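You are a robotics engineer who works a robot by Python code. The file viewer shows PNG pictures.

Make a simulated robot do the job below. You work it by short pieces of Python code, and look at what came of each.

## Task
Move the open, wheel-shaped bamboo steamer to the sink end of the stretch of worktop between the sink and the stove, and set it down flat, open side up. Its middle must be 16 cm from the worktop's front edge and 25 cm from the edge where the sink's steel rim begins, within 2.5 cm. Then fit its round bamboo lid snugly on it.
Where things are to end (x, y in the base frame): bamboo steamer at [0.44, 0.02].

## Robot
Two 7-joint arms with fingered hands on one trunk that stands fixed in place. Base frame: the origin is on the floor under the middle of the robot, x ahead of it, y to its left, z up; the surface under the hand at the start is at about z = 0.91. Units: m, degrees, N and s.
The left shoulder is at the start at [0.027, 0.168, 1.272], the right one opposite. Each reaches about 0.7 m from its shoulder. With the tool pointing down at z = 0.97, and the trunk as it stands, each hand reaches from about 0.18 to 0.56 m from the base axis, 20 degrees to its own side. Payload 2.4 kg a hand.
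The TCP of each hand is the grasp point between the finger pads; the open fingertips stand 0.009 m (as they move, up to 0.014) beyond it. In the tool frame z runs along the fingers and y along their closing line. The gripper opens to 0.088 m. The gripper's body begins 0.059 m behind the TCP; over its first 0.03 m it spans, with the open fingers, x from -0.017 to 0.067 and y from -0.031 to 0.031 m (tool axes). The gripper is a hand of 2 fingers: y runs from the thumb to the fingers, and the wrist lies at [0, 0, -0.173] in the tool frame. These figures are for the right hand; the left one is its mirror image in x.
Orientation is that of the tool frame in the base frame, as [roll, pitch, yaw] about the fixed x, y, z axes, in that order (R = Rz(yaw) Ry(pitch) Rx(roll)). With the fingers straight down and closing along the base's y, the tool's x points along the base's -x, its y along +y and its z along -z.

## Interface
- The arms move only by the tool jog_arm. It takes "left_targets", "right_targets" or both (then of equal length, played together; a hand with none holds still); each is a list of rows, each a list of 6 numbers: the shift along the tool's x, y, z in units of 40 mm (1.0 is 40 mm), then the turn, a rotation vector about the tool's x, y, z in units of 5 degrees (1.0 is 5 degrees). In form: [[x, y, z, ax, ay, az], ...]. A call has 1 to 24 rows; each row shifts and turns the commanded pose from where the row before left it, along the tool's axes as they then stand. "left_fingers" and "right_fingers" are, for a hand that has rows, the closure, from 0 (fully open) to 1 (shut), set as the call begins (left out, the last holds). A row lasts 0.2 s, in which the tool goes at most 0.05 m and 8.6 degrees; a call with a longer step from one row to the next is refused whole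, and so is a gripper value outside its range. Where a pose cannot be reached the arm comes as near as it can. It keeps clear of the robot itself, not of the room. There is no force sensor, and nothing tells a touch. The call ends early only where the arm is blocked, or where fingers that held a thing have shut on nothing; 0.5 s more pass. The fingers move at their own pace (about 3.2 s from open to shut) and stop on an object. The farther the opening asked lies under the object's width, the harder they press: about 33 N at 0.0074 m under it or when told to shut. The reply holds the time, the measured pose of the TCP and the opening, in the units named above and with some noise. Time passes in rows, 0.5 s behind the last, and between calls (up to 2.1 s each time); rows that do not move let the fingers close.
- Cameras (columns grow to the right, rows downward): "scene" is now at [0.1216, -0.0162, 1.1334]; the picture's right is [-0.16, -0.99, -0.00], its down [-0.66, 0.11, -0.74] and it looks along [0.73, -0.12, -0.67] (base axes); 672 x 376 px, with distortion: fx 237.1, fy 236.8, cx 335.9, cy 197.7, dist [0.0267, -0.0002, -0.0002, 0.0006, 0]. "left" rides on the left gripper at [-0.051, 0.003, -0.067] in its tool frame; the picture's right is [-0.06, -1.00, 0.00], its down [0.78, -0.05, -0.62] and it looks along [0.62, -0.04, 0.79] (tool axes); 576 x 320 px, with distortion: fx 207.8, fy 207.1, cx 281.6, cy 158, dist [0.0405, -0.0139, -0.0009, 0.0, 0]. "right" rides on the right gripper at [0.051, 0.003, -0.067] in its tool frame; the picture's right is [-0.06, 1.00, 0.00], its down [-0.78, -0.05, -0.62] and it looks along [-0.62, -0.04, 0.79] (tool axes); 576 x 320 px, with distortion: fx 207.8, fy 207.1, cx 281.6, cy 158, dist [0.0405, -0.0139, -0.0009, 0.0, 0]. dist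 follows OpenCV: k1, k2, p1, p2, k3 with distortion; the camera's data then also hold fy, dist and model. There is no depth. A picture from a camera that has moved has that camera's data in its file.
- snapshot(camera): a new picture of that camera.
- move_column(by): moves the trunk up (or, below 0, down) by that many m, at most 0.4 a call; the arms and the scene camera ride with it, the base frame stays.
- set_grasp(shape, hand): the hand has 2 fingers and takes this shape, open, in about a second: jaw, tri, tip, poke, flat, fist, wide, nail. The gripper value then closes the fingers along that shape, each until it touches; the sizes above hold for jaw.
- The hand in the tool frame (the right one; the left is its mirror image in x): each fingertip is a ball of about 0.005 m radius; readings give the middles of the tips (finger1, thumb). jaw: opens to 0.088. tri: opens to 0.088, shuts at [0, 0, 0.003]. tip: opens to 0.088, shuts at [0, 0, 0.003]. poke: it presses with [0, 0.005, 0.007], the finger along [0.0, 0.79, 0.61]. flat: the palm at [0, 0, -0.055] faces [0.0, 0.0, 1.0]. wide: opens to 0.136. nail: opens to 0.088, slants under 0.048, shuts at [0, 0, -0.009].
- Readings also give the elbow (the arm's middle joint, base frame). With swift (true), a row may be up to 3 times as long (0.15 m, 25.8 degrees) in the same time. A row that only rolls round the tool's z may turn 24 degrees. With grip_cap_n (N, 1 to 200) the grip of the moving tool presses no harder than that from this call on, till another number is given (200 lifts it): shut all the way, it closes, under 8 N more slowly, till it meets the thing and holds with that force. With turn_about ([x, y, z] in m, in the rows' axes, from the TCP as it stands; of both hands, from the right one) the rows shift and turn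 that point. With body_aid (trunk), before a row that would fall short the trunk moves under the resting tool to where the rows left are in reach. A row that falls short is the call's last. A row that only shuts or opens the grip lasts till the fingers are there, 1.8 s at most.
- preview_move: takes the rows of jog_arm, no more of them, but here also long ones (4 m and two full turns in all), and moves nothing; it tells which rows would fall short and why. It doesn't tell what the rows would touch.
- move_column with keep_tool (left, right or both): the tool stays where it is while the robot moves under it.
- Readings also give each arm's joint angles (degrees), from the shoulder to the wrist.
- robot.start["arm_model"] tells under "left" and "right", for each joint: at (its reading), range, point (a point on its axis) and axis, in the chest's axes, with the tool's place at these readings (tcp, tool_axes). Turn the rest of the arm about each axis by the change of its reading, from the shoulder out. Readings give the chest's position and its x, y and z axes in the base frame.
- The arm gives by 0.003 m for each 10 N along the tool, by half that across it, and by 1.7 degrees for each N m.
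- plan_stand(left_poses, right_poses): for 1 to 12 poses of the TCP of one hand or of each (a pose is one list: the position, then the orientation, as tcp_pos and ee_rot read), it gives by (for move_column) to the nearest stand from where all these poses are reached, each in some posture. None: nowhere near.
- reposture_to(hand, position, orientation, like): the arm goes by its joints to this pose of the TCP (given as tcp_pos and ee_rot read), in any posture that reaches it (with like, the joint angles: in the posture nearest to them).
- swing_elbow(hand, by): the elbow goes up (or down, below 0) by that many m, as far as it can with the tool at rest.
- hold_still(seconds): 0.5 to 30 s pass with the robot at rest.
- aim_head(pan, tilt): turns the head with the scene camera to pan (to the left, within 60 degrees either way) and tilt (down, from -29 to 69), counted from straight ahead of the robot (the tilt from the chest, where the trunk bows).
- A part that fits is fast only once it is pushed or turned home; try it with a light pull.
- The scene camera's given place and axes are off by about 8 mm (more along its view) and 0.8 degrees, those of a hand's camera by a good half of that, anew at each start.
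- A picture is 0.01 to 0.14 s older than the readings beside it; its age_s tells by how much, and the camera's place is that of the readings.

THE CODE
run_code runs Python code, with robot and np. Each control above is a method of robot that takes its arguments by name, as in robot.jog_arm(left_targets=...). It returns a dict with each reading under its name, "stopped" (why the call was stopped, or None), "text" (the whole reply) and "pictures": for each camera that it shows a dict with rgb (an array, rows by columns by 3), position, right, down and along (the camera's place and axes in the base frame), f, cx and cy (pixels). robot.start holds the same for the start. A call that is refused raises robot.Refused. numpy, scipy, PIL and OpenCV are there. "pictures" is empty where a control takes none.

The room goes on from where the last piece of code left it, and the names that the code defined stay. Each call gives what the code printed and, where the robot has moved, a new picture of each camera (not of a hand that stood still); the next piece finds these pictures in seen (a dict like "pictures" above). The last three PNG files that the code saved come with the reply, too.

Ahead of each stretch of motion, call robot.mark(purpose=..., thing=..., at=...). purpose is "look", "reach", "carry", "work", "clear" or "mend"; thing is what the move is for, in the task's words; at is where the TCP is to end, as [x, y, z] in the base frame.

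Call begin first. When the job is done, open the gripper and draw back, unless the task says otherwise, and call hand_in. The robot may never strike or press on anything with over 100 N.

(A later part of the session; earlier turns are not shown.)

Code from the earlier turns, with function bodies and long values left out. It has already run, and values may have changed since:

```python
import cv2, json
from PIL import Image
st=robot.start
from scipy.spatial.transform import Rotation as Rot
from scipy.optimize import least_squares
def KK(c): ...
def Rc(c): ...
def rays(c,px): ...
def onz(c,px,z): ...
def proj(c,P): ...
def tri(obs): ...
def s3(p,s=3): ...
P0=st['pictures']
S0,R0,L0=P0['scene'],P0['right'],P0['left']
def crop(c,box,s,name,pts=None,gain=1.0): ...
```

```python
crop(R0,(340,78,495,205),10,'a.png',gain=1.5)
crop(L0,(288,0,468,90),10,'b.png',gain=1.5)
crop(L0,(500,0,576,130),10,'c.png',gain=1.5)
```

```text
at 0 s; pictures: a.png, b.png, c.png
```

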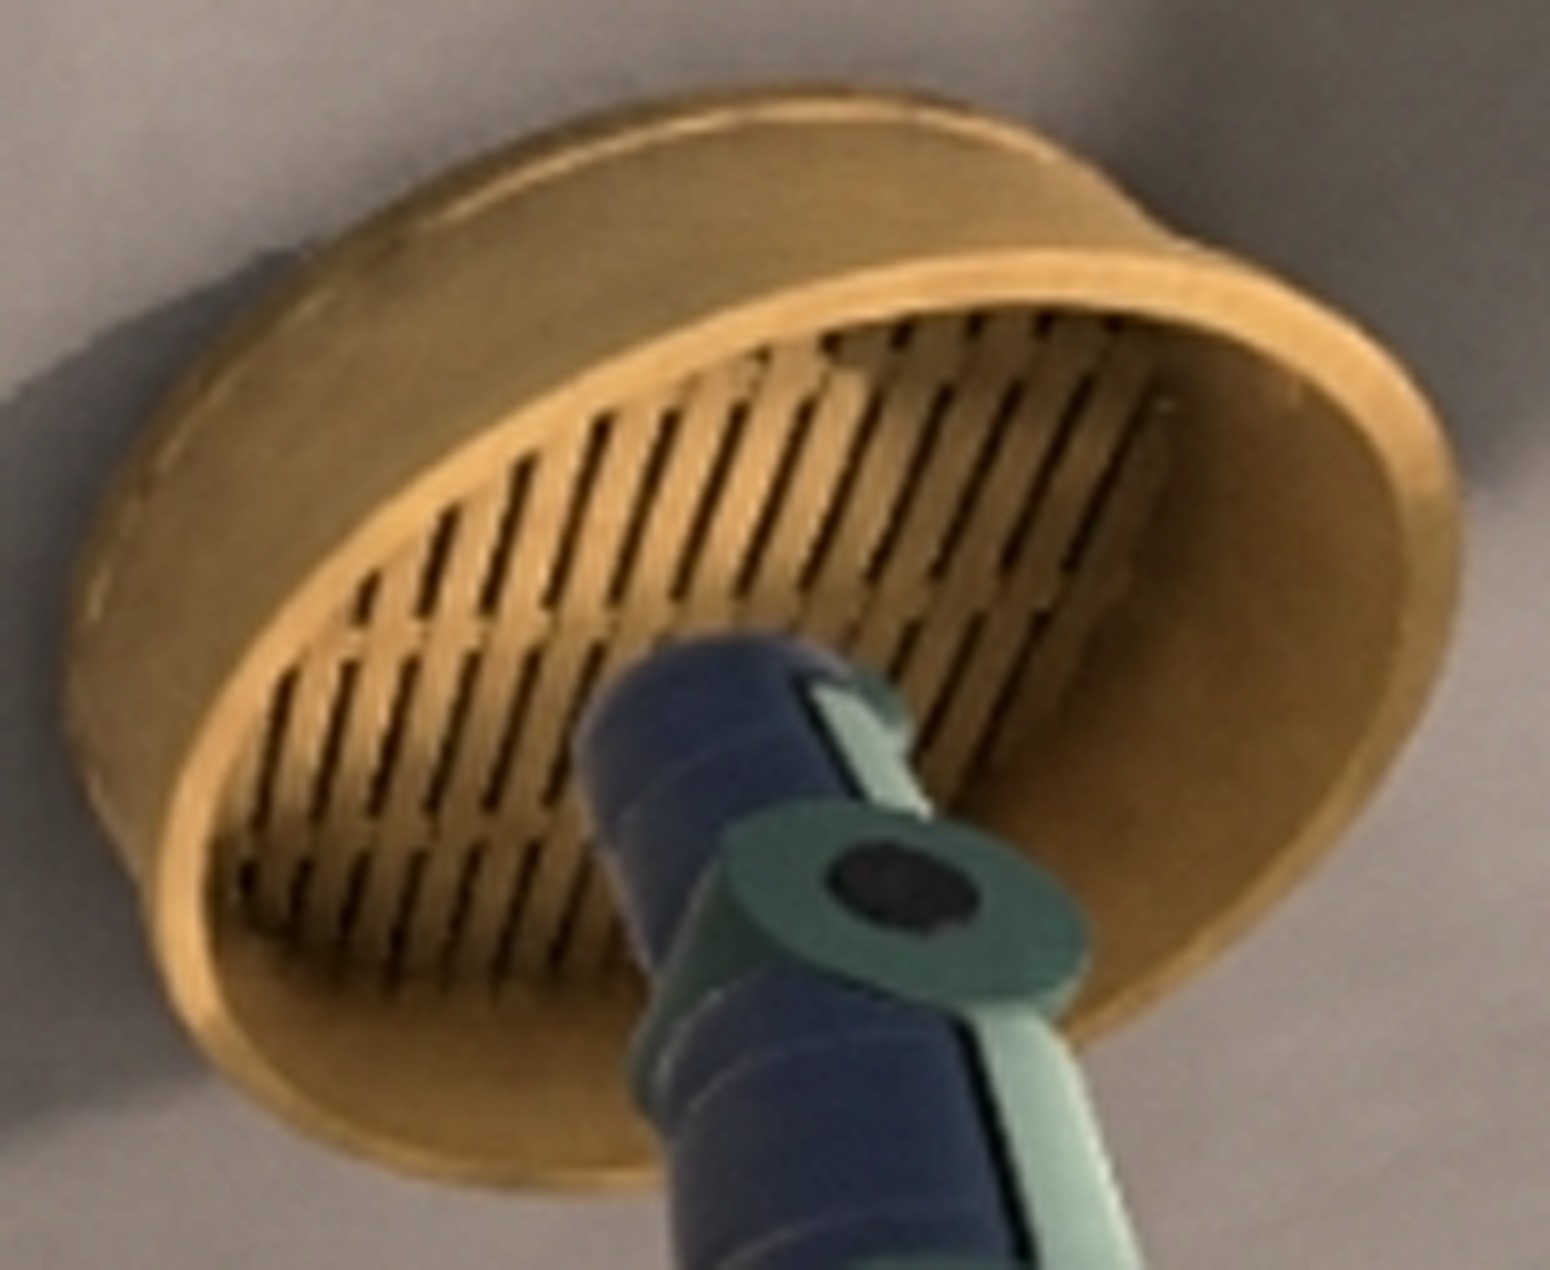

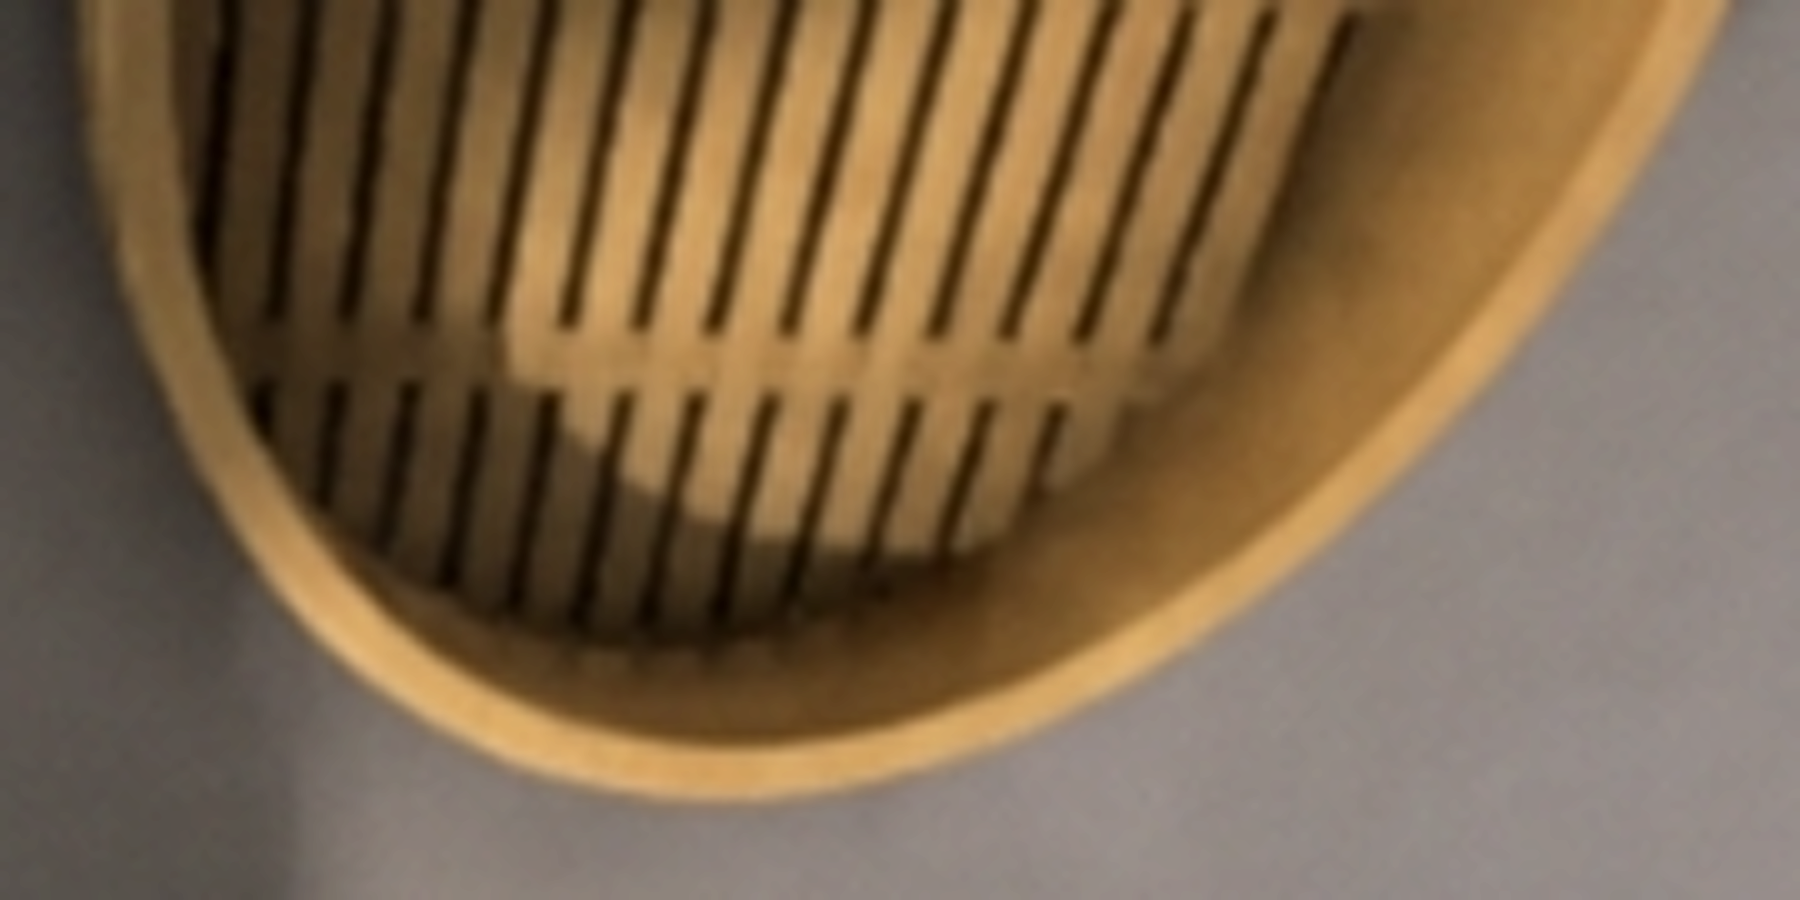

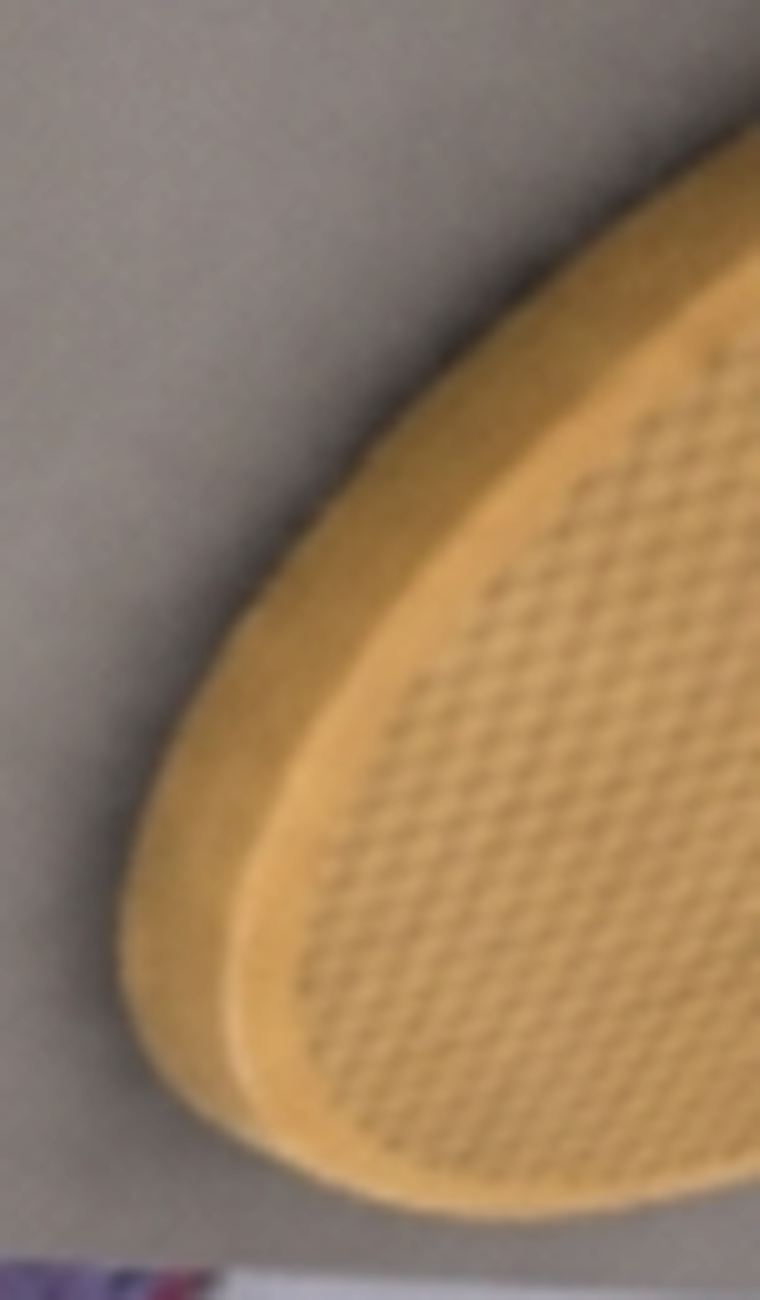

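```python
def cp(pts,o,s=10): return (np.array(pts,float)+.5)/s-.5+np.array(o)
def adj(c,e):
    R=Rc(c); R2=R@Rot.from_rotvec(e[3:]).as_matrix()
    d=dict(c); d['position']=np.array(c['position'])+R@e[:3]; d['right'],d['down'],d['along']=R2.T
    return d
OBS=[] # (camname, cam, kind, px)
def add(n,c,k,px): OBS.append((n,c,k,np.array(px,float).reshape(-1,2)))
add('scene',S0,'rim_o0',cp([(140,390),(160,325),(250,245),(400,185),(550,157),(700,148),(850,153),(1000,174),(1150,212),(1280,275),(1360,350),(1387,420),(1350,510),(1250,580),(1100,635),(950,663),(800,671),(650,664),(500,640),(400,610)],(285,75)))
add('scene',S0,'rim_i0',cp([(187,390),(230,475),(320,535),(450,588),(600,620),(750,632),(900,628),(1050,606),(1200,555),(1300,480),(1333,410),(1300,330)],(285,75)))
add('scene',S0,'bot0',cp([(230,890),(330,975),(480,1040),(620,1070),(760,1080),(900,1070),(1050,1035),(1180,975),(1260,900)],(285,75)))
add('right',R0,'rim_o0',cp([(157,900),(180,790),(250,660),(350,545),(500,420),(700,318),(900,260),(1060,246),(1200,260),(1330,315),(1420,400),(1465,530),(1440,670),(1370,800),(1270,915),(1150,1015),(640,1192),(540,1193),(400,1172),(280,1115),(190,1020)],(340,78)))
add('right',R0,'rim_i0',cp([(205,890),(230,770),(300,660),(400,550),(530,450),(700,368),(850,325),(1030,302),(1200,325),(1320,395),(1390,490),(1405,570),(1385,680)],(340,78)))
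add('right',R0,'bot0',cp([(75,590),(150,450),(300,275),(450,175),(620,108),(800,80),(950,92)],(340,78)))
add('left',L0,'rim_o0',cp([(120,270),(190,460),(290,620),(420,730),(570,788),(730,803),(900,780),(1070,715),(1250,608),(1430,450),(1590,250),(1720,40)],(288,0)))
add('left',L0,'rim_i0',cp([(170,40),(190,220),(250,410),(340,560),(460,672),(600,732),(740,746),(900,720),(1070,655),(1250,537),(1420,375),(1560,200),(1660,30)],(288,0)))
add('right',R0,'lid_t0',cp([(100,520),(125,370),(200,250),(330,165),(500,130),(650,143),(800,188),(950,270),(1100,400),(1220,545),(1300,700),(1320,830),(1295,970),(1210,1085),(1080,1155),(900,1185),(450,1050),(300,930),(190,790),(125,660)],(110,50)))
add('scene',S0,'lid_t0',cp([(160,280),(200,220),(300,177),(450,156),(600,160),(220,370),(350,465),(550,565),(800,645),(1000,690),(1200,715),(1400,725),(1590,712)],(510,90)))
add('left',L0,'lid_t0',cp([(750,250),(600,385),(450,550),(330,720),(250,870),(226,1000),(250,1110),(340,1185),(500,1221),(650,1205),(750,1185)],(500,0)))
add('scene',S0,'lid_b0',cp([(103,410),(150,495),(300,597),(500,695),(750,775),(1000,828),(1250,855),(1450,848),(1580,815)],(510,90)))
add('left',L0,'lid_b0',cp([(750,125),(600,230),(450,360),(300,545),(190,710),(130,860),(120,960),(150,1060)],(500,0)))
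add('right',R0,'lid_b0',cp([(500,100),(620,92),(780,122),(930,190),(1080,300),(1210,440),(1300,590),(1340,720)],(110,50)))
add('scene',S0,'edge',s3([(0,868),(500,795),(1000,717),(1500,647),(2000,582)]))
add('left',L0,'edge',s3([(0,283),(520,319),(935,346),(1565,381)]))
add('right',R0,'edge',s3([(0,143),(500,107),(1000,70),(1700,15)]))
add('scene',S0,'sink',s3([(570,268),(440,425),(270,632)]))
add('left',L0,'sink',s3([(312,0),(357,130)]))
add('right',R0,'sink',s3([(1492,722),(1728,470)]))
add('scene',S0,'wall',s3([(600,258),(780,246),(960,236),(1150,224),(1490,199)]))
add('right',R0,'wall',s3([(610,757),(770,750),(960,745),(1160,742),(1450,736)]))
par=dict(zt=.91,ex=.28,ea=0.,sy=.27,wx=.88,sx0=.45,sy0=-.11,h=.07,ro=.095,ri=.087,rb=.095,lx0=.39,ly0=-.47,lt=.025,lb=.008,rlt=.095,rlb=.096)
CN=['scene','left','right']
def circ_res(c,px,cx,cy,z,r):
    P=onz(c,px,z); d=P[:,:2]-[cx,cy]; a=np.arctan2(d[:,1],d[:,0])
    for it in range(2):
        Q=proj(c,np.c_[cx+r*np.cos(a),cy+r*np.sin(a),np.full(len(a),z)])
        Q2=proj(c,np.c_[cx+r*np.cos(a+1e-3),cy+r*np.sin(a+1e-3),np.full(len(a),z)])
        t=(Q2-Q)/1e-3; n=np.linalg.norm(t,axis=1); 
        a=a+np.clip(((px-Q)*t).sum(1)/n**2,-.1,.1)
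    t/=n[:,None]
    return (px-Q)[:,0]*t[:,1]-(px-Q)[:,1]*t[:,0]
def line_res(c,px,p0,d,z):
    P=onz(c,px,z); p0=np.r_[p0,z]; d=np.r_[d,0]
    F=p0+np.outer((P-p0)@d,d); Q=proj(c,F); t=proj(c,F+d*1e-3)-Q; t/=np.linalg.norm(t,axis=1)[:,None]
    return (px-Q)[:,0]*t[:,1]-(px-Q)[:,1]*t[:,0]
def model(c,k,px,p):
    zt=p['zt']; a=p['ea']; i=k[-1]
    if k[:-1]=='rim_o': return circ_res(c,px,p['sx'+i],p['sy'+i],zt+p['h'],p['ro'])
    if k[:-1]=='rim_i': return circ_res(c,px,p['sx'+i],p['sy'+i],zt+p['h'],p['ri'])
    if k[:-1]=='bot': return circ_res(c,px,p['sx'+i],p['sy'+i],zt,p['rb'])
    if k=='lid_t0': return circ_res(c,px,p['lx0'],p['ly0'],zt+p['lt'],p['rlt'])
    if k=='lid_b0': return circ_res(c,px,p['lx0'],p['ly0'],zt+p['lb'],p['rlb'])
    if k=='edge': return line_res(c,px,[p['ex'],0],[-np.sin(a),np.cos(a)],zt)*.7
    if k=='wall': return line_res(c,px,[p['wx'],0],[-np.sin(a),np.cos(a)],zt)*.5
    if k=='sink': return line_res(c,px,[.44,p['sy']],[np.cos(a),np.sin(a)],zt)*.5
    if k.startswith('pt_'): return (proj(c,[p[k+'x'],p[k+'y'],p[k+'z']])-px).ravel()
CE={n:np.zeros(6) for n in CN}
def solve(verbose=True):
    global par,CE
    keys=list(par)
    def f(x):
        p=dict(zip(keys,x)); E=x[len(keys):].reshape(3,6); r=[]
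        for n,c,k,px in OBS: r.append(model(adj(c,E[CN.index(n)]),k,px,p)/.5)
        sig=np.array([[.005,.005,.008]+[np.radians(.6)]*3]+[[.003,.003,.004]+[np.radians(.35)]*3]*2)
        r.append((E/sig).ravel()); r.append([(p['zt']-.91)/.004])
        return np.concatenate(r)
    x0=np.r_[[par[k] for k in keys],np.concatenate([CE[n] for n in CN])]
    s=least_squares(f,x0,x_scale=.01,diff_step=None)
    sd=np.sqrt(np.diag(np.linalg.pinv(s.jac.T@s.jac)))
    par=dict(zip(keys,s.x)); E=s.x[len(keys):].reshape(3,6); CE={n:E[i] for i,n in enumerate(CN)}
    if verbose:
        print(' '.join(f'{k}={par[k]:.4f}({sd[i]*1000:.1f})' for i,k in enumerate(keys)))
        for n in CN: print(n,CE[n][:3]*1000,np.degrees(CE[n][3:]))
        print([(n,k,round(float(np.sqrt(np.mean(model(adj(c,CE[n]),k,px,par)**2))),2)) for n,c,k,px in OBS])
solve()
Sa,Ra,La=adj(S0,CE['scene']),adj(R0,CE['right']),adj(L0,CE['left'])
print('handle near top',tri([(Sa,cp((1008,305),(510,90))),(Ra,cp((708,715),(110,50)))]))
print('handle far top',tri([(Sa,cp((915,248),(510,90))),(Ra,cp((703,868),(110,50)))]))
print('handle near foot',tri([(Sa,cp((978,398),(510,90))),(Ra,cp((730,660),(110,50)))]))
```

```text
zt=0.9135(2.8) ex=0.2795(2.4) ea=0.0002(3.9) sy=0.2632(4.2) wx=0.8866(6.4) sx0=0.4735(2.7) sy0=-0.1157(2.1) h=0.0690(0.8) ro=0.0982(0.8) ri=0.0898(0.8) rb=0.0980(0.9) lx0=0.4093(2.8) ly0=-0.5095(3.8) lt=0.0285(0.9) lb=0.0068(1.0) rlt=0.0995(0.9) rlb=0.0997(1.0)
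scene [  0.2742   4.1186 -12.5224] [-0.4321  0.3302  0.742 ]
left [ 1.2914 -3.0614 -1.8957] [ 0.2739  0.2809 -0.3818]
right [ 0.7762 -1.3143  0.3883] [ 0.1296 -0.4719 -0.2708]
[('scene', 'rim_o0', 0.26), ('scene', 'rim_i0', 0.26), ('scene', 'bot0', 0.27), ('right', 'rim_o0', 0.34), ('right', 'rim_i0', 0.25), ('right', 'bot0', 0.7), ('left', 'rim_o0', 0.4), ('left', 'rim_i0', 0.42), ('right', 'lid_t0', 0.68), ('scene', 'lid_t0', 0.59), ('left', 'lid_t0', 0.41), ('scene', 'lid_b0', 0.24), ('left', 'lid_b0', 0.45), ('right', 'lid_b0', 0.82), ('scene', 'edge', 0.46), ('left', 'edge', 0.37), ('right', 'edge', 0.57), ('scene', 'sink', 0.51), ('left', 'sink', 0.37), ('right', 'sink', 1.04), ('scene', 'wall', 0.18), ('right', 'wall', 0.17)]
handle near top (array([ 0.3927, -0.4986,  0.9645]), [array([1.8, 0.7]), array([1. , 1.2])])
handle far top (array([ 0.4201, -0.5123,  0.962 ]), [array([0.1, 0. ]), array([0., 0.])])
handle near foot (array([ 0.3886, -0.4992,  0.9514]), [array([1.1, 0.5]), array([0.6, 0.7])])
at 0 s; pictures: none, as the robot has not moved
```

```python
from scipy.spatial.transform import Slerp
from scipy.interpolate import CubicSpline
def RE(e): return Rot.from_euler('xyz',e,degrees=True)
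DOWN=RE([180,0,180])
def ori(yaw=0,lean=0,side=0): # yaw about base z, lean about tool y, side about tool x
    return Rot.from_euler('z',yaw,degrees=True)*DOWN*Rot.from_euler('y',lean,degrees=True)*Rot.from_euler('x',side,degrees=True)
CMD={h:(np.array(st[h+'_tcp_pos'],float),RE(st[h+'_ee_rot'])) for h in ('left','right')}
def rows_from(p,R,poses):
    rows=[]
    for q,Q in poses:
        rows.append(np.r_[R.inv().apply(np.array(q)-p)/.04,np.degrees((R.inv()*Q).as_rotvec())/5].round(5).tolist()); p,R=np.array(q),Q
    return rows
def bez(ctrl,n=400):
    c=np.array(ctrl,float); t=np.linspace(0,1,n)[:,None,None]; c=np.repeat(c[None],n,0)
    while c.shape[1]>1: c=c[:,:-1]*(1-t)+c[:,1:]*t
    return c[:,0]
def path(h,ctrl,R1,n,rot=(0,1),start=None,ramp=(.25,.35)):
    p,R=start or CMD[h]; pts=bez([p]+list(ctrl)); s=np.r_[0,np.cumsum(np.linalg.norm(np.diff(pts,axis=0),axis=1))]
    t=(np.arange(n)+.5)/n; v=np.minimum(1,np.minimum(t/ramp[0],(1-t)/ramp[1])); u=np.cumsum(v)/v.sum()
    sl=Slerp([0,1],Rot.concatenate([R,R1])); out=[]
    for ui in u:
        q=np.array([np.interp(ui*s[-1],s,pts[:,k]) for k in range(3)])
        out.append((q,sl(float(np.clip((ui-rot[0])/(rot[1]-rot[0]),0,1)))))
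    return out
def stat(rows):
    r=np.array(rows); return len(r),round(np.linalg.norm(r[:,:3],axis=1).max()*.04,4),round(np.linalg.norm(r[:,3:],axis=1).max()*5,2)
def prev(h,poses):
    rows=rows_from(*CMD[h],poses); print(stat(rows)); r=robot.preview_move(**{h+'_targets':rows}); print(r['text']); return r
LOG=[]
def go(left=None,right=None,**kw):
    a={}
    for h,ps in (('left',left),('right',right)):
        if ps is not None: a[h+'_targets']=rows_from(*CMD[h],ps)
    r=robot.jog_arm(**a,**kw); LOG.append(r)
    for h,ps in (('left',left),('right',right)):
        if ps is not None:
            CMD[h]=(np.array(ps[-1][0]),ps[-1][1])
            print(h,'cmd',CMD[h][0],CMD[h][1].as_euler('xyz',degrees=True))
    print(r['text']); return r
gL=np.array([par['sx0'],par['sy0']+.0937,.963])
pl=path('left',[[gL[0],gL[1],1.15],[gL[0],gL[1],1.08],gL],DOWN,12)
prev('left',pl+[(gL+[0,0,.03],DOWN),([.44,.112,.993],DOWN),([.44,.112,.963],DOWN),([.44,.112,1.03],DOWN),([.44,.24,1.08],ori(80))])
for lean in (0,-8,-15):
    R1=ori(-26,lean); print(lean,R1.apply([0,0,1]))
    prev('right',[([.40,-.50,1.03],R1),([.407,-.507,.96],R1),([.407,-.507,1.07],R1),([.44,-.2,1.07],ori(0,lean)),([.44,.018,1.07],ori(20,lean)),([.44,.018,1.02],ori(20,lean))])
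    print(robot.plan_stand(right_poses=[[.407,-.507,.96]+R1.as_euler('xyz',degrees=True).tolist(),[.44,.018,1.02]+ori(0,lean).as_euler('xyz',degrees=True).tolist()])['text'])
```

```text
(17, np.float64(0.1382), np.float64(80.0))
every row is in reach
left fingertips at the last pose, as now bent (base frame): [[0.391, 0.251, 1.078], [0.489, 0.234, 1.078]]
0 [ 0.  0. -1.]
(6, np.float64(0.3088), np.float64(26.0))
right hand would fall short: row 5, 6 (row 5: the arm would meet the other arm; short by 0.105 m and 10.0 degrees; another posture of the arm reaches the last pose; with body_aid the robot looks for a place from which the rows are in reach)
right fingertips at the last pose, as now bent (base frame): [[0.422, 0.065, 1.018], [0.455, -0.027, 1.019]]
by: None
-8 [ 0.1251 -0.061  -0.9903]
(6, np.float64(0.3088), np.float64(27.21))
right hand would fall short: row 5, 6 (row 5: the arm would meet the other arm; short by 0.108 m and 10.0 degrees; another posture of the arm reaches the last pose; with body_aid the robot looks for a place from which the rows are in reach)
right fingertips at the last pose, as now bent (base frame): [[0.422, 0.066, 1.018], [0.455, -0.026, 1.019]]
by: None
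-15 [ 0.2326 -0.1135 -0.9659]
(6, np.float64(0.3088), np.float64(30.0))
right hand would fall short: row 5, 6 (row 5: the arm would meet the other arm; short by 0.104 m and 9.0 degrees; another posture of the arm reaches the last pose; with body_aid the robot looks for a place from which the rows are in reach)
right fingertips at the last pose, as now bent (base frame): [[0.422, 0.066, 1.018], [0.456, -0.026, 1.019]]
by: 0.0
at 0 s; pictures: scene
```

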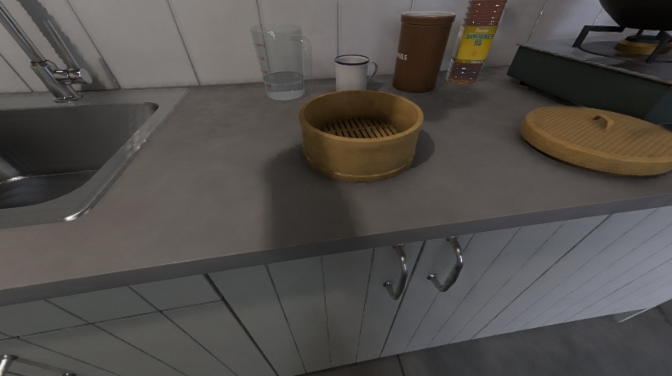

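```python
CMD['left']=(CMD['left'][0],DOWN)
pl=path('left',[[gL[0],gL[1],1.15],[gL[0],gL[1],1.08],gL],DOWN,11)
print(stat(rows_from(*CMD['left'],pl)))
robot.mark(purpose='reach',thing='bamboo steamer',at=gL.tolist())
r=go(left=pl,left_fingers=0.5)
S1,L1=r['pictures']['scene'],r['pictures']['left']
crop(S1,(250,20,450,195),7,'a.png',gain=1.6)
crop(L1,(0,0,576,320),3,'b.png',gain=1.3)
```

```text
(11, np.float64(0.0372), np.float64(0.0))
left cmd [ 0.4735 -0.022   0.963 ] [180.   0. 180.]
clock: 3.5
left_tcp_pos: [0.4724, -0.0188, 0.9647]
left_ee_rot: [179.9, -0.1, 180.0]
left_finger_gap: 0.0437
left_shape: jaw
left_fingertips: [[0.0002, 0.0271, 0.0037], [0.0004, -0.0278, 0.0033]]
left_joint angles: [76.2, 1.5, -92.6, 48.8, -100.0, 77.6, -41.3]
left_elbow: [0.2885, 0.1494, 1.1989]
right_tcp_pos: [0.2936, -0.3288, 1.1972]
right_ee_rot: [179.9, -0.2, 180.0]
right_finger_gap: 0.088
right_shape: jaw
right_fingertips: [[-0.0002, 0.0495, 0.0043], [-0.0006, -0.0497, 0.0032]]
right_joint angles: [63.8, 81.1, -36.5, 116.1, -82.0, 115.0, 124.8]
right_elbow: [0.0904, -0.4322, 1.2632]
left joints allow a turn about the tool's z of: [130.0, -220.0]
trunk travel left (down, up): [-0.5, 0.349]
chest position: [0.011, -0.0025, 1.2721]
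chest axes: [[0.9995, 0.0001, -0.0329], [0.0, 1.0, 0.0016], [0.0329, -0.0016, 0.9995]]
head pan, tilt: [-9.1, 42.1]
Traceback (most recent call last):
  File "code6", line 7, in <module>
    S1,L1=r['pictures']['scene'],r['pictures']['left']
          ~~~~~~~~~~~~~^^^^^^^^^
KeyError: 'scene'
at 3 s; pictures: scene, left
```

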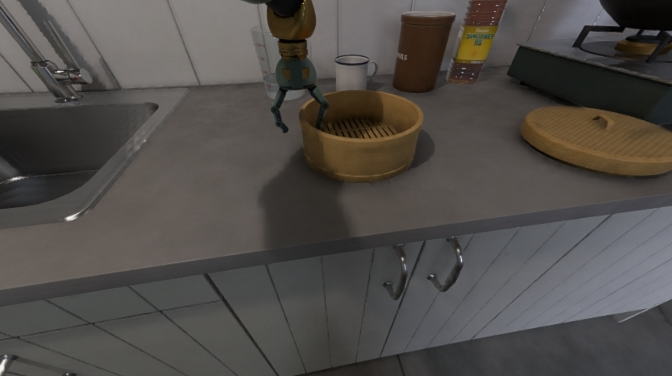

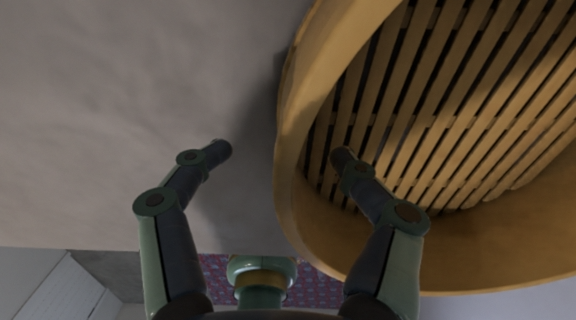

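```python
S1,L1=seen['scene'],seen['left']
print({k:v for k,v in L1.items() if k!='rgb'})
def circ(cx,cy,z,r,n=240):
    a=np.linspace(0,2*np.pi,n); return np.c_[cx+r*np.cos(a),cy+r*np.sin(a),np.full(n,z)]
def pv(c,P):
    P=np.array(P).reshape(-1,3); q=(P-np.array(c['position']))@Rc(c); ok=(q[:,2]>0.01)&(np.hypot(q[:,0],q[:,1])<1.75*q[:,2]); return proj(c,P[ok]) if ok.any() else []
def tips(r,h): return np.array(r[h+'_tcp_pos'])+RE(r[h+'_ee_rot']).apply(np.array(r[h+'_fingertips']))
zr=par['zt']+par['h']
for c,n,box,s,f in((S1,'scene',(250,20,450,195),7,'a.png'),(L1,'left',(0,0,576,320),3,'b.png')):
    ca=adj(c,CE[n])
    crop(c,box,s,f,gain=1.5,pts=[(pv(ca,circ(par['sx0'],par['sy0'],zr,par['ro'])),(255,0,0)),(pv(ca,circ(par['sx0'],par['sy0'],zr,par['ri'])),(0,255,0)),(pv(ca,tips(r,'left')),(255,255,0))])
rr=robot.snapshot(camera='left'); print(rr['text'])
```

```text
{'position': array([ 0.5247, -0.0161,  1.032 ]), 'right': array([ 0.0605, -0.9982, -0.0012]), 'down': array([-0.7828, -0.0482,  0.6205]), 'along': array([-0.6194, -0.0366, -0.7842]), 'f': 207.8, 'cx': 281.6, 'cy': 158.0, 'fy': 207.1, 'dist': array([ 0.0405, -0.0139, -0.0009,  0.    ,  0.    ]), 'model': 'radial', 'age_s': 0.025}
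taken
at 3 s; pictures: a.png, b.png
```

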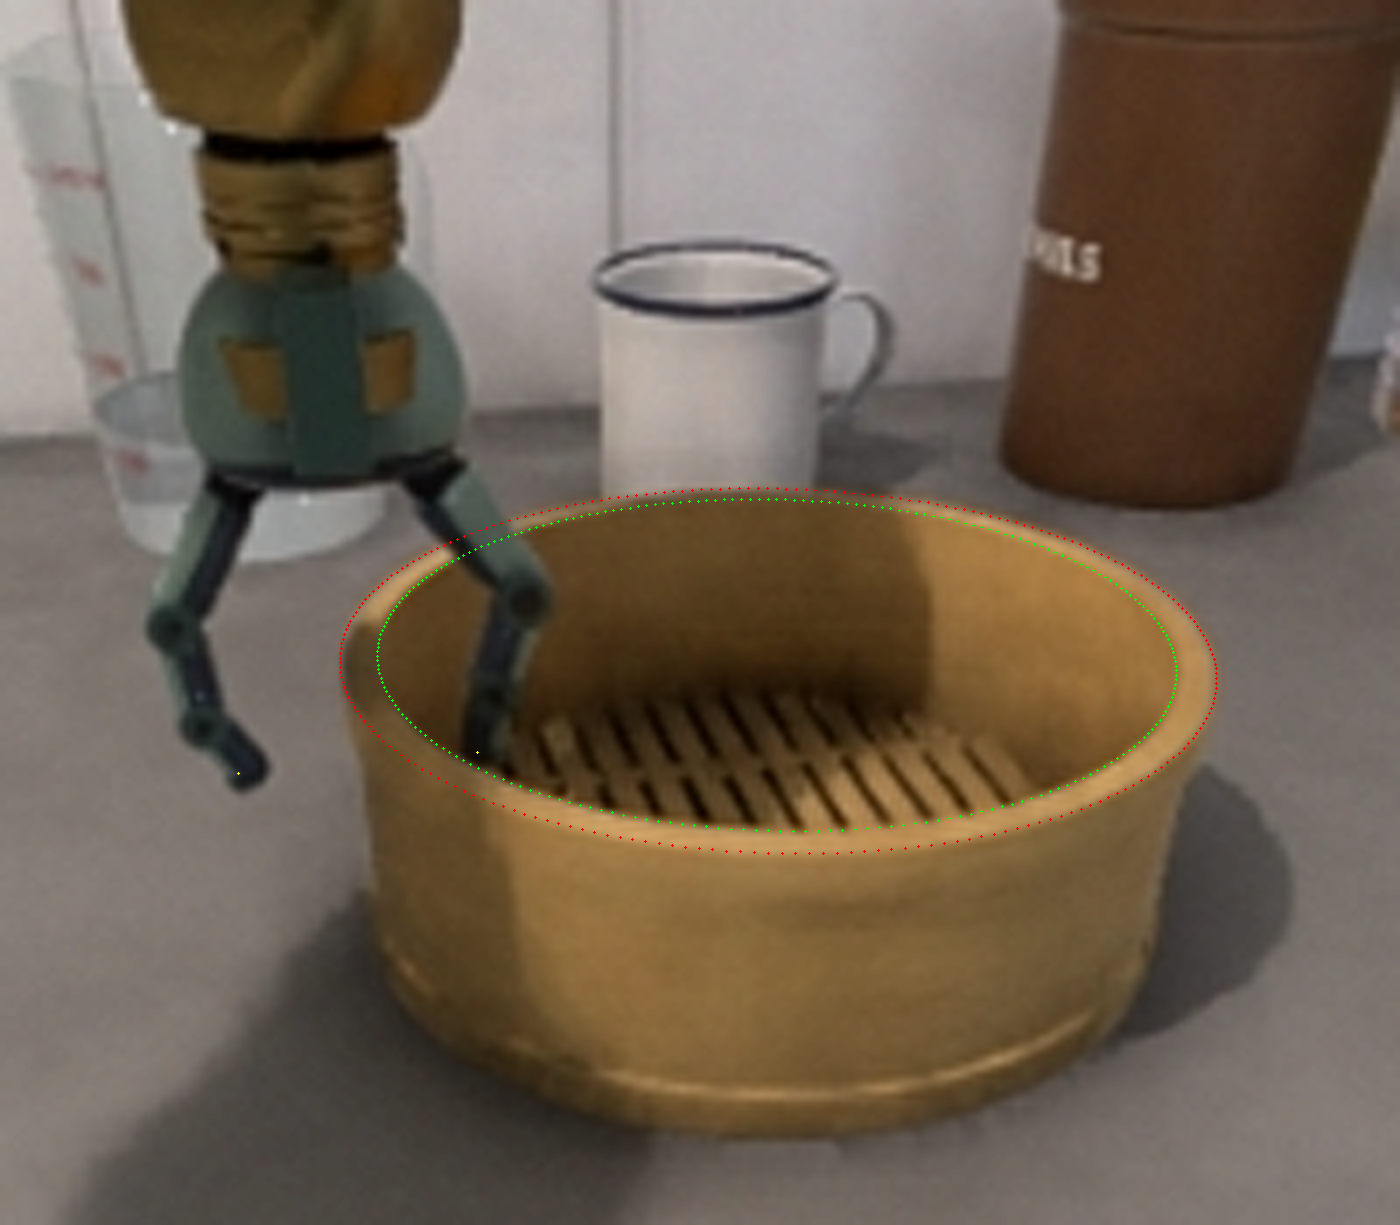

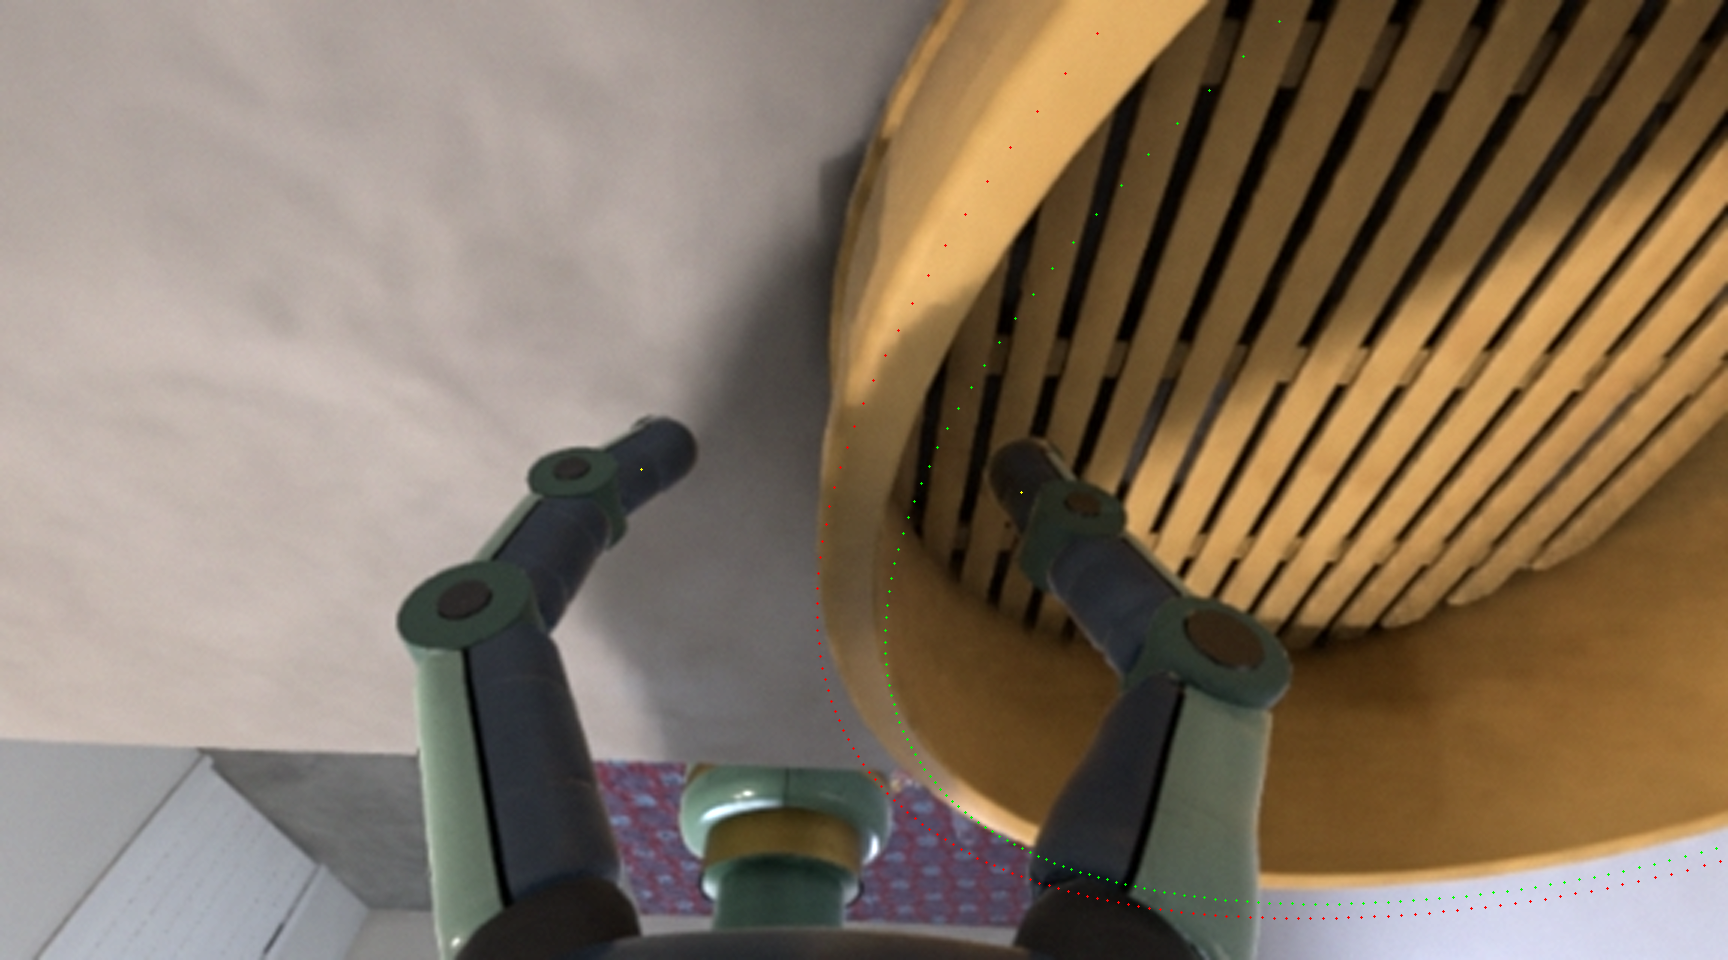

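```python
add('left',L1,'rim_i0',s3([(1205,3),(1140,77),(1075,155),(1020,230),(970,312),(930,385),(900,450),(885,510),(877,590),(884,665),(912,735),(960,785),(1020,822)]))
add('left',L1,'rim_o0',s3([(1055,3),(990,105),(935,195),(890,280),(850,365),(826,440),(819,520),(820,600),(832,675),(865,735),(920,785),(1000,832),(1300,889),(1400,886),(1500,874),(1600,856),(1700,833)]))
add('left',L1,'edge',s3([(0,739),(200,748),(400,754),(640,762),(980,773)]))
TIP=[] 
crop(L1,(160,120,400,210),7,'a.png',gain=1.8)
crop(L0,(120,120,440,200),6,'b.png',gain=1.8)
crop(R0,(130,125,460,210),6,'c.png',gain=1.8)
solve()
gR=np.array([par['sx0'],par['sy0']-.0935,.964])
pr=path('right',[[.42,-.245,1.16],[gR[0],gR[1],1.12],[gR[0],gR[1],1.06],gR],DOWN,13)
prev('right',pr);
```

```text
zt=0.9082(2.0) ex=0.2802(2.3) ea=0.0017(3.4) sy=0.2741(2.3) wx=0.9007(4.2) sx0=0.4771(2.2) sy0=-0.1143(2.0) h=0.0717(0.4) ro=0.0997(0.2) ri=0.0916(0.2) rb=0.0988(0.4) lx0=0.4121(2.6) ly0=-0.5138(2.3) lt=0.0302(0.7) lb=0.0083(0.8) rlt=0.1008(0.4) rlb=0.1012(0.6)
scene [ -0.8416   6.1228 -15.597 ] [-0.4768  0.1085  0.6903]
left [-0.5843 -2.2439 -6.442 ] [ 0.5003  0.1338 -0.5577]
right [-1.6824 -0.8634 -0.4735] [ 0.0342 -0.3534 -0.2724]
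[('scene', 'rim_o0', 0.34), ('scene', 'rim_i0', 0.28), ('scene', 'bot0', 0.33), ('right', 'rim_o0', 0.32), ('right', 'rim_i0', 0.22), ('right', 'bot0', 0.82), ('left', 'rim_o0', 0.53), ('left', 'rim_i0', 0.49), ('right', 'lid_t0', 0.7), ('scene', 'lid_t0', 0.56), ('left', 'lid_t0', 0.34), ('scene', 'lid_b0', 0.24), ('left', 'lid_b0', 0.45), ('right', 'lid_b0', 0.83), ('scene', 'edge', 0.48), ('left', 'edge', 0.4), ('right', 'edge', 0.59), ('scene', 'sink', 0.55), ('left', 'sink', 0.45), ('right', 'sink', 1.05), ('scene', 'wall', 0.15), ('right', 'wall', 0.11), ('left', 'rim_i0', 0.81), ('left', 'rim_o0', 0.9), ('left', 'edge', 0.39)]
(13, np.float64(0.0399), np.float64(0.01))
every row is in reach
right fingertips at the last pose, as now bent (base frame): [[0.475, -0.158, 0.962], [0.475, -0.257, 0.963]]
at 3 s; pictures: scene, a.png, b.png, c.png
```

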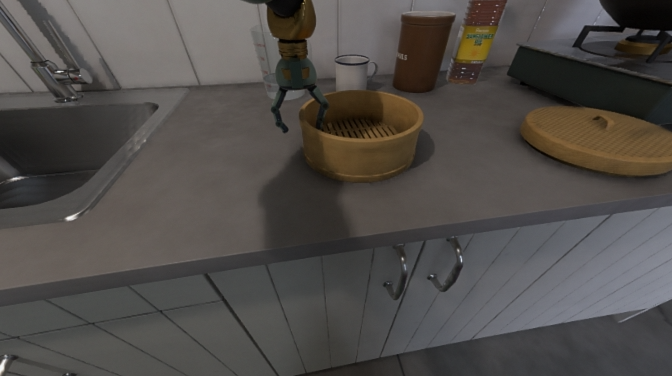

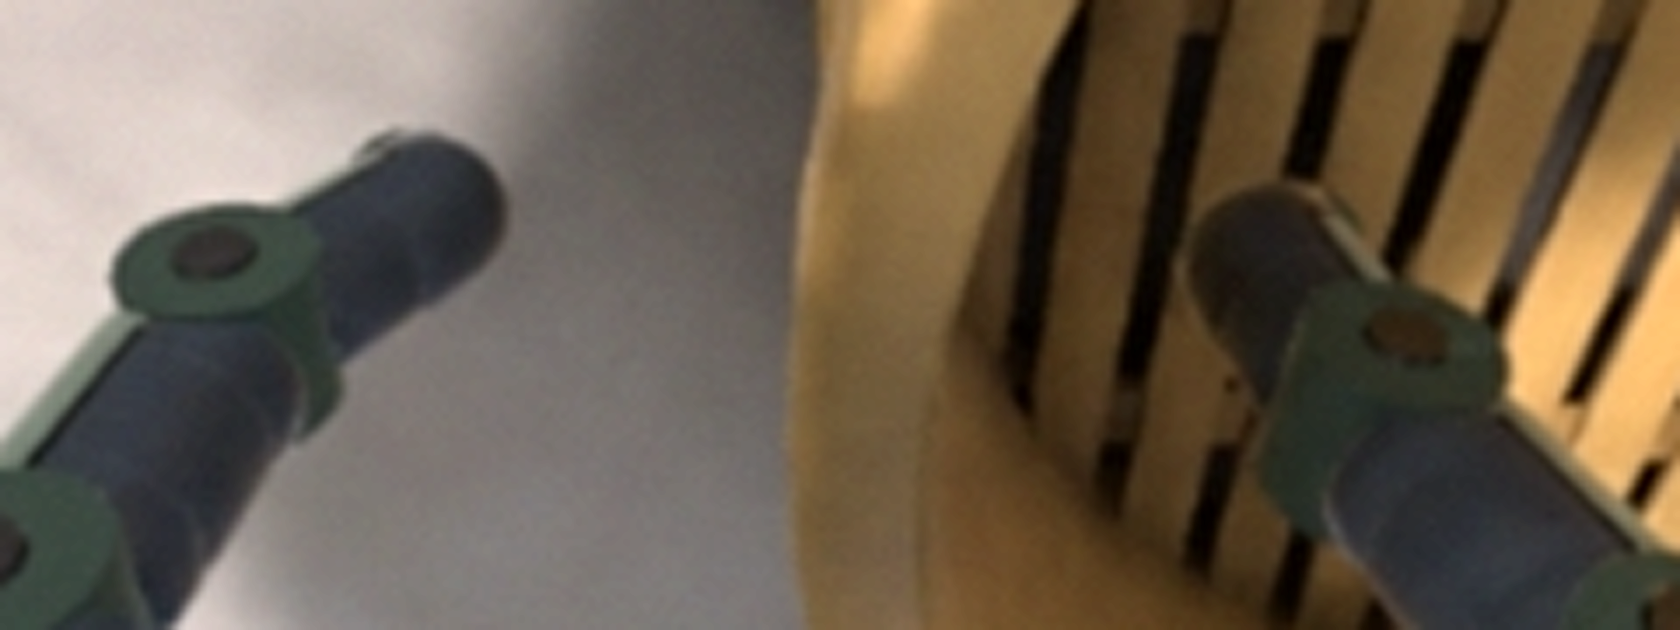

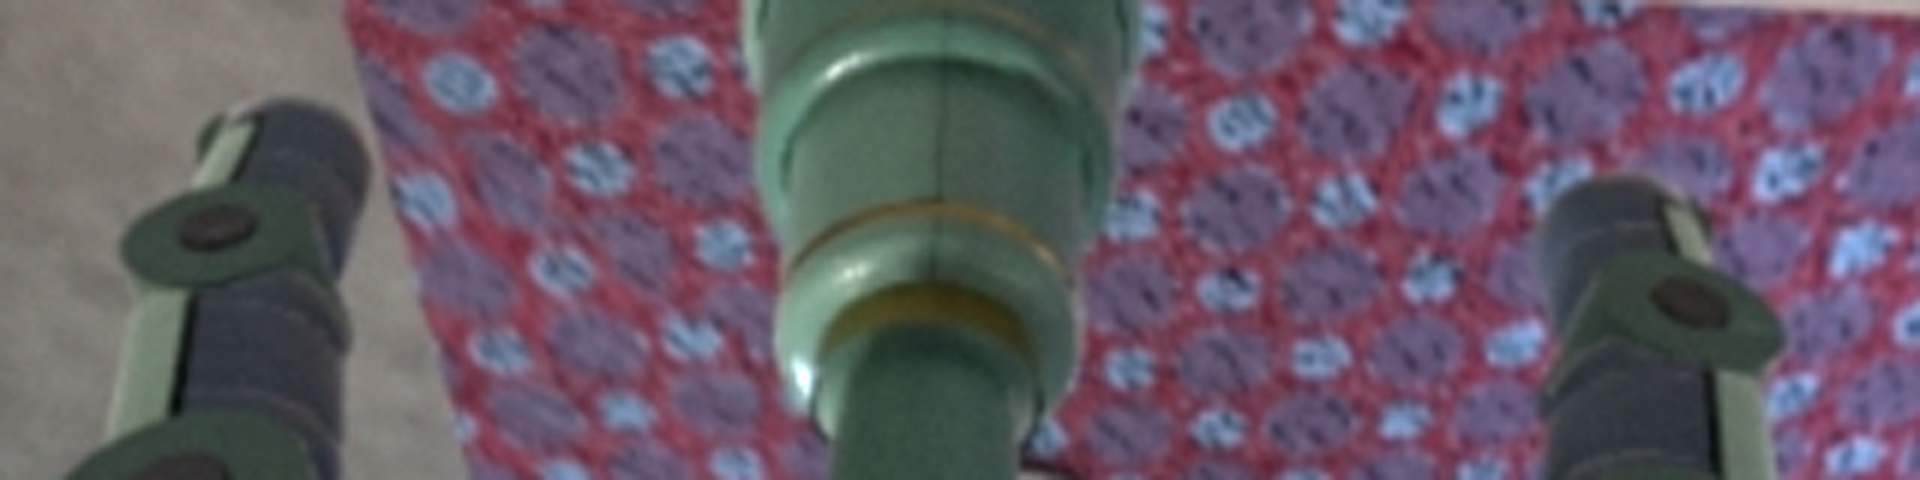

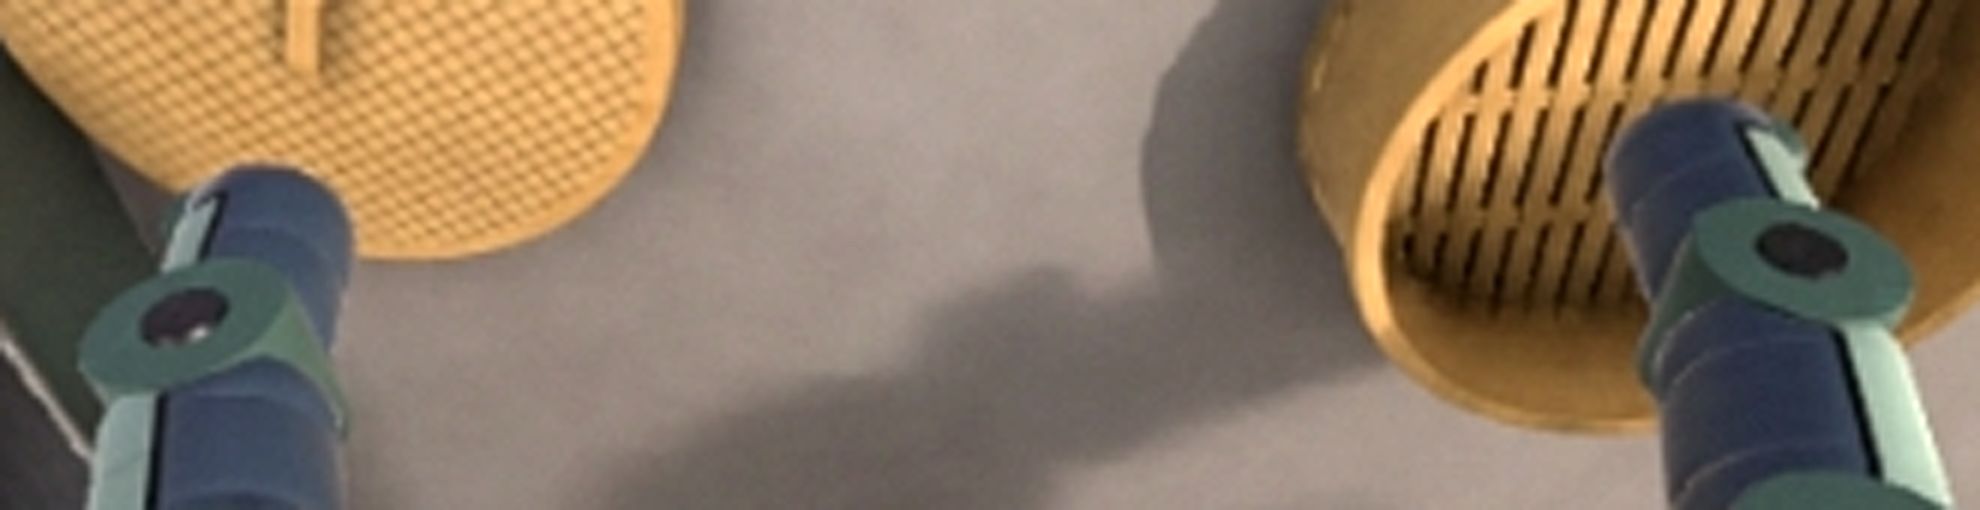

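```python
def orth(M): u,s,vt=np.linalg.svd(np.array(M,float)); return u@vt
MNT={'left':(np.array([-.0513,.003,-.0673]),orth(np.array([[-.0608,-.998,0],[.784,-.048,-.619],[.618,-.0376,.785]]).T)),
     'right':(np.array([.0513,.003,-.0673]),orth(np.array([[-.0608,.998,0],[-.784,-.048,-.619],[-.618,-.0376,.785]]).T))}
def toolpose(c,h):
    R=Rc(c)@MNT[h][1].T; return np.array(c['position'])-R@MNT[h][0],R
def t2w(c,h,P): p,R=toolpose(c,h); return p+np.array(P,float).reshape(-1,3)@R.T
FIX={}
_m0=model
def model(c,k,px,p):
    if k in FIX: return (proj(c,FIX[k][0])-px).ravel()*FIX[k][1]
    return _m0(c,k,px,p)
FIX['tL1']=(t2w(L1,'left',[[0,.0271,.0035],[0,-.0278,.0035]]),.4); add('left',L1,'tL1',cp([(428,208),(1272,268)],(160,120),7))
FIX['tL0']=(t2w(L0,'left',[[0,.0493,.0035],[0,-.0498,.0035]]),.3); add('left',L0,'tL0',cp([(295,168),(1618,247)],(120,120),6))
FIX['tR0']=(t2w(R0,'right',[[0,.0493,.0035],[0,-.0498,.0035]]),.3); add('right',R0,'tR0',cp([(1692,172),(270,240)],(130,125),6))
FIX['tS1']=(t2w(L1,'left',[[0,.0271,.0035]]),.8); add('scene',S1,'tS1',cp([(243,768)],(250,20),7))
solve()
print(toolpose(L1,'left')[0],toolpose(rr['pictures']['left'],'left')[0],toolpose(L0,'left')[0],toolpose(R0,'right')[0])
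d=[180,0,180]
print(robot.plan_stand(left_poses=[[.473,-.019,.99]+d,[.44,.116,.963]+d],right_poses=[[.477,-.21,.99]+d,[.44,-.075,.963]+d])['text'])
```

```text
zt=0.9088(0.6) ex=0.2789(0.6) ea=-0.0000(2.3) sy=0.2735(1.1) wx=0.9007(3.3) sx0=0.4755(0.4) sy0=-0.1153(0.3) h=0.0716(0.4) ro=0.0997(0.2) ri=0.0917(0.2) rb=0.0987(0.4) lx0=0.4094(1.1) ly0=-0.5135(1.0) lt=0.0303(0.7) lb=0.0084(0.8) rlt=0.1004(0.4) rlb=0.1007(0.5)
scene [  0.0139   6.7842 -16.5623] [-0.4464  0.1521  0.7664]
left [ 0.4704 -0.8562 -6.0333] [ 0.5006  0.0095 -0.4671]
right [-2.8349 -3.5703 -1.3091] [-0.1374 -0.3141 -0.1252]
[('scene', 'rim_o0', 0.33), ('scene', 'rim_i0', 0.31), ('scene', 'bot0', 0.34), ('right', 'rim_o0', 0.34), ('right', 'rim_i0', 0.22), ('right', 'bot0', 0.8), ('left', 'rim_o0', 0.52), ('left', 'rim_i0', 0.48), ('right', 'lid_t0', 0.74), ('scene', 'lid_t0', 0.57), ('left', 'lid_t0', 0.38), ('scene', 'lid_b0', 0.22), ('left', 'lid_b0', 0.46), ('right', 'lid_b0', 0.85), ('scene', 'edge', 0.47), ('left', 'edge', 0.34), ('right', 'edge', 0.55), ('scene', 'sink', 0.45), ('left', 'sink', 0.45), ('right', 'sink', 1.08), ('scene', 'wall', 0.16), ('right', 'wall', 0.1), ('left', 'rim_i0', 0.84), ('left', 'rim_o0', 0.89), ('left', 'edge', 0.37), ('left', 'tL1', 0.38), ('left', 'tL0', 0.22), ('right', 'tR0', 0.42), ('scene', 'tS1', 0.58)]
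[ 0.4733 -0.019   0.9648] [ 0.4733 -0.019   0.9648] [ 0.414  -0.0004  1.2366] [ 0.2934 -0.3293  1.1976]
by: -0.2
at 3 s; pictures: scene
```

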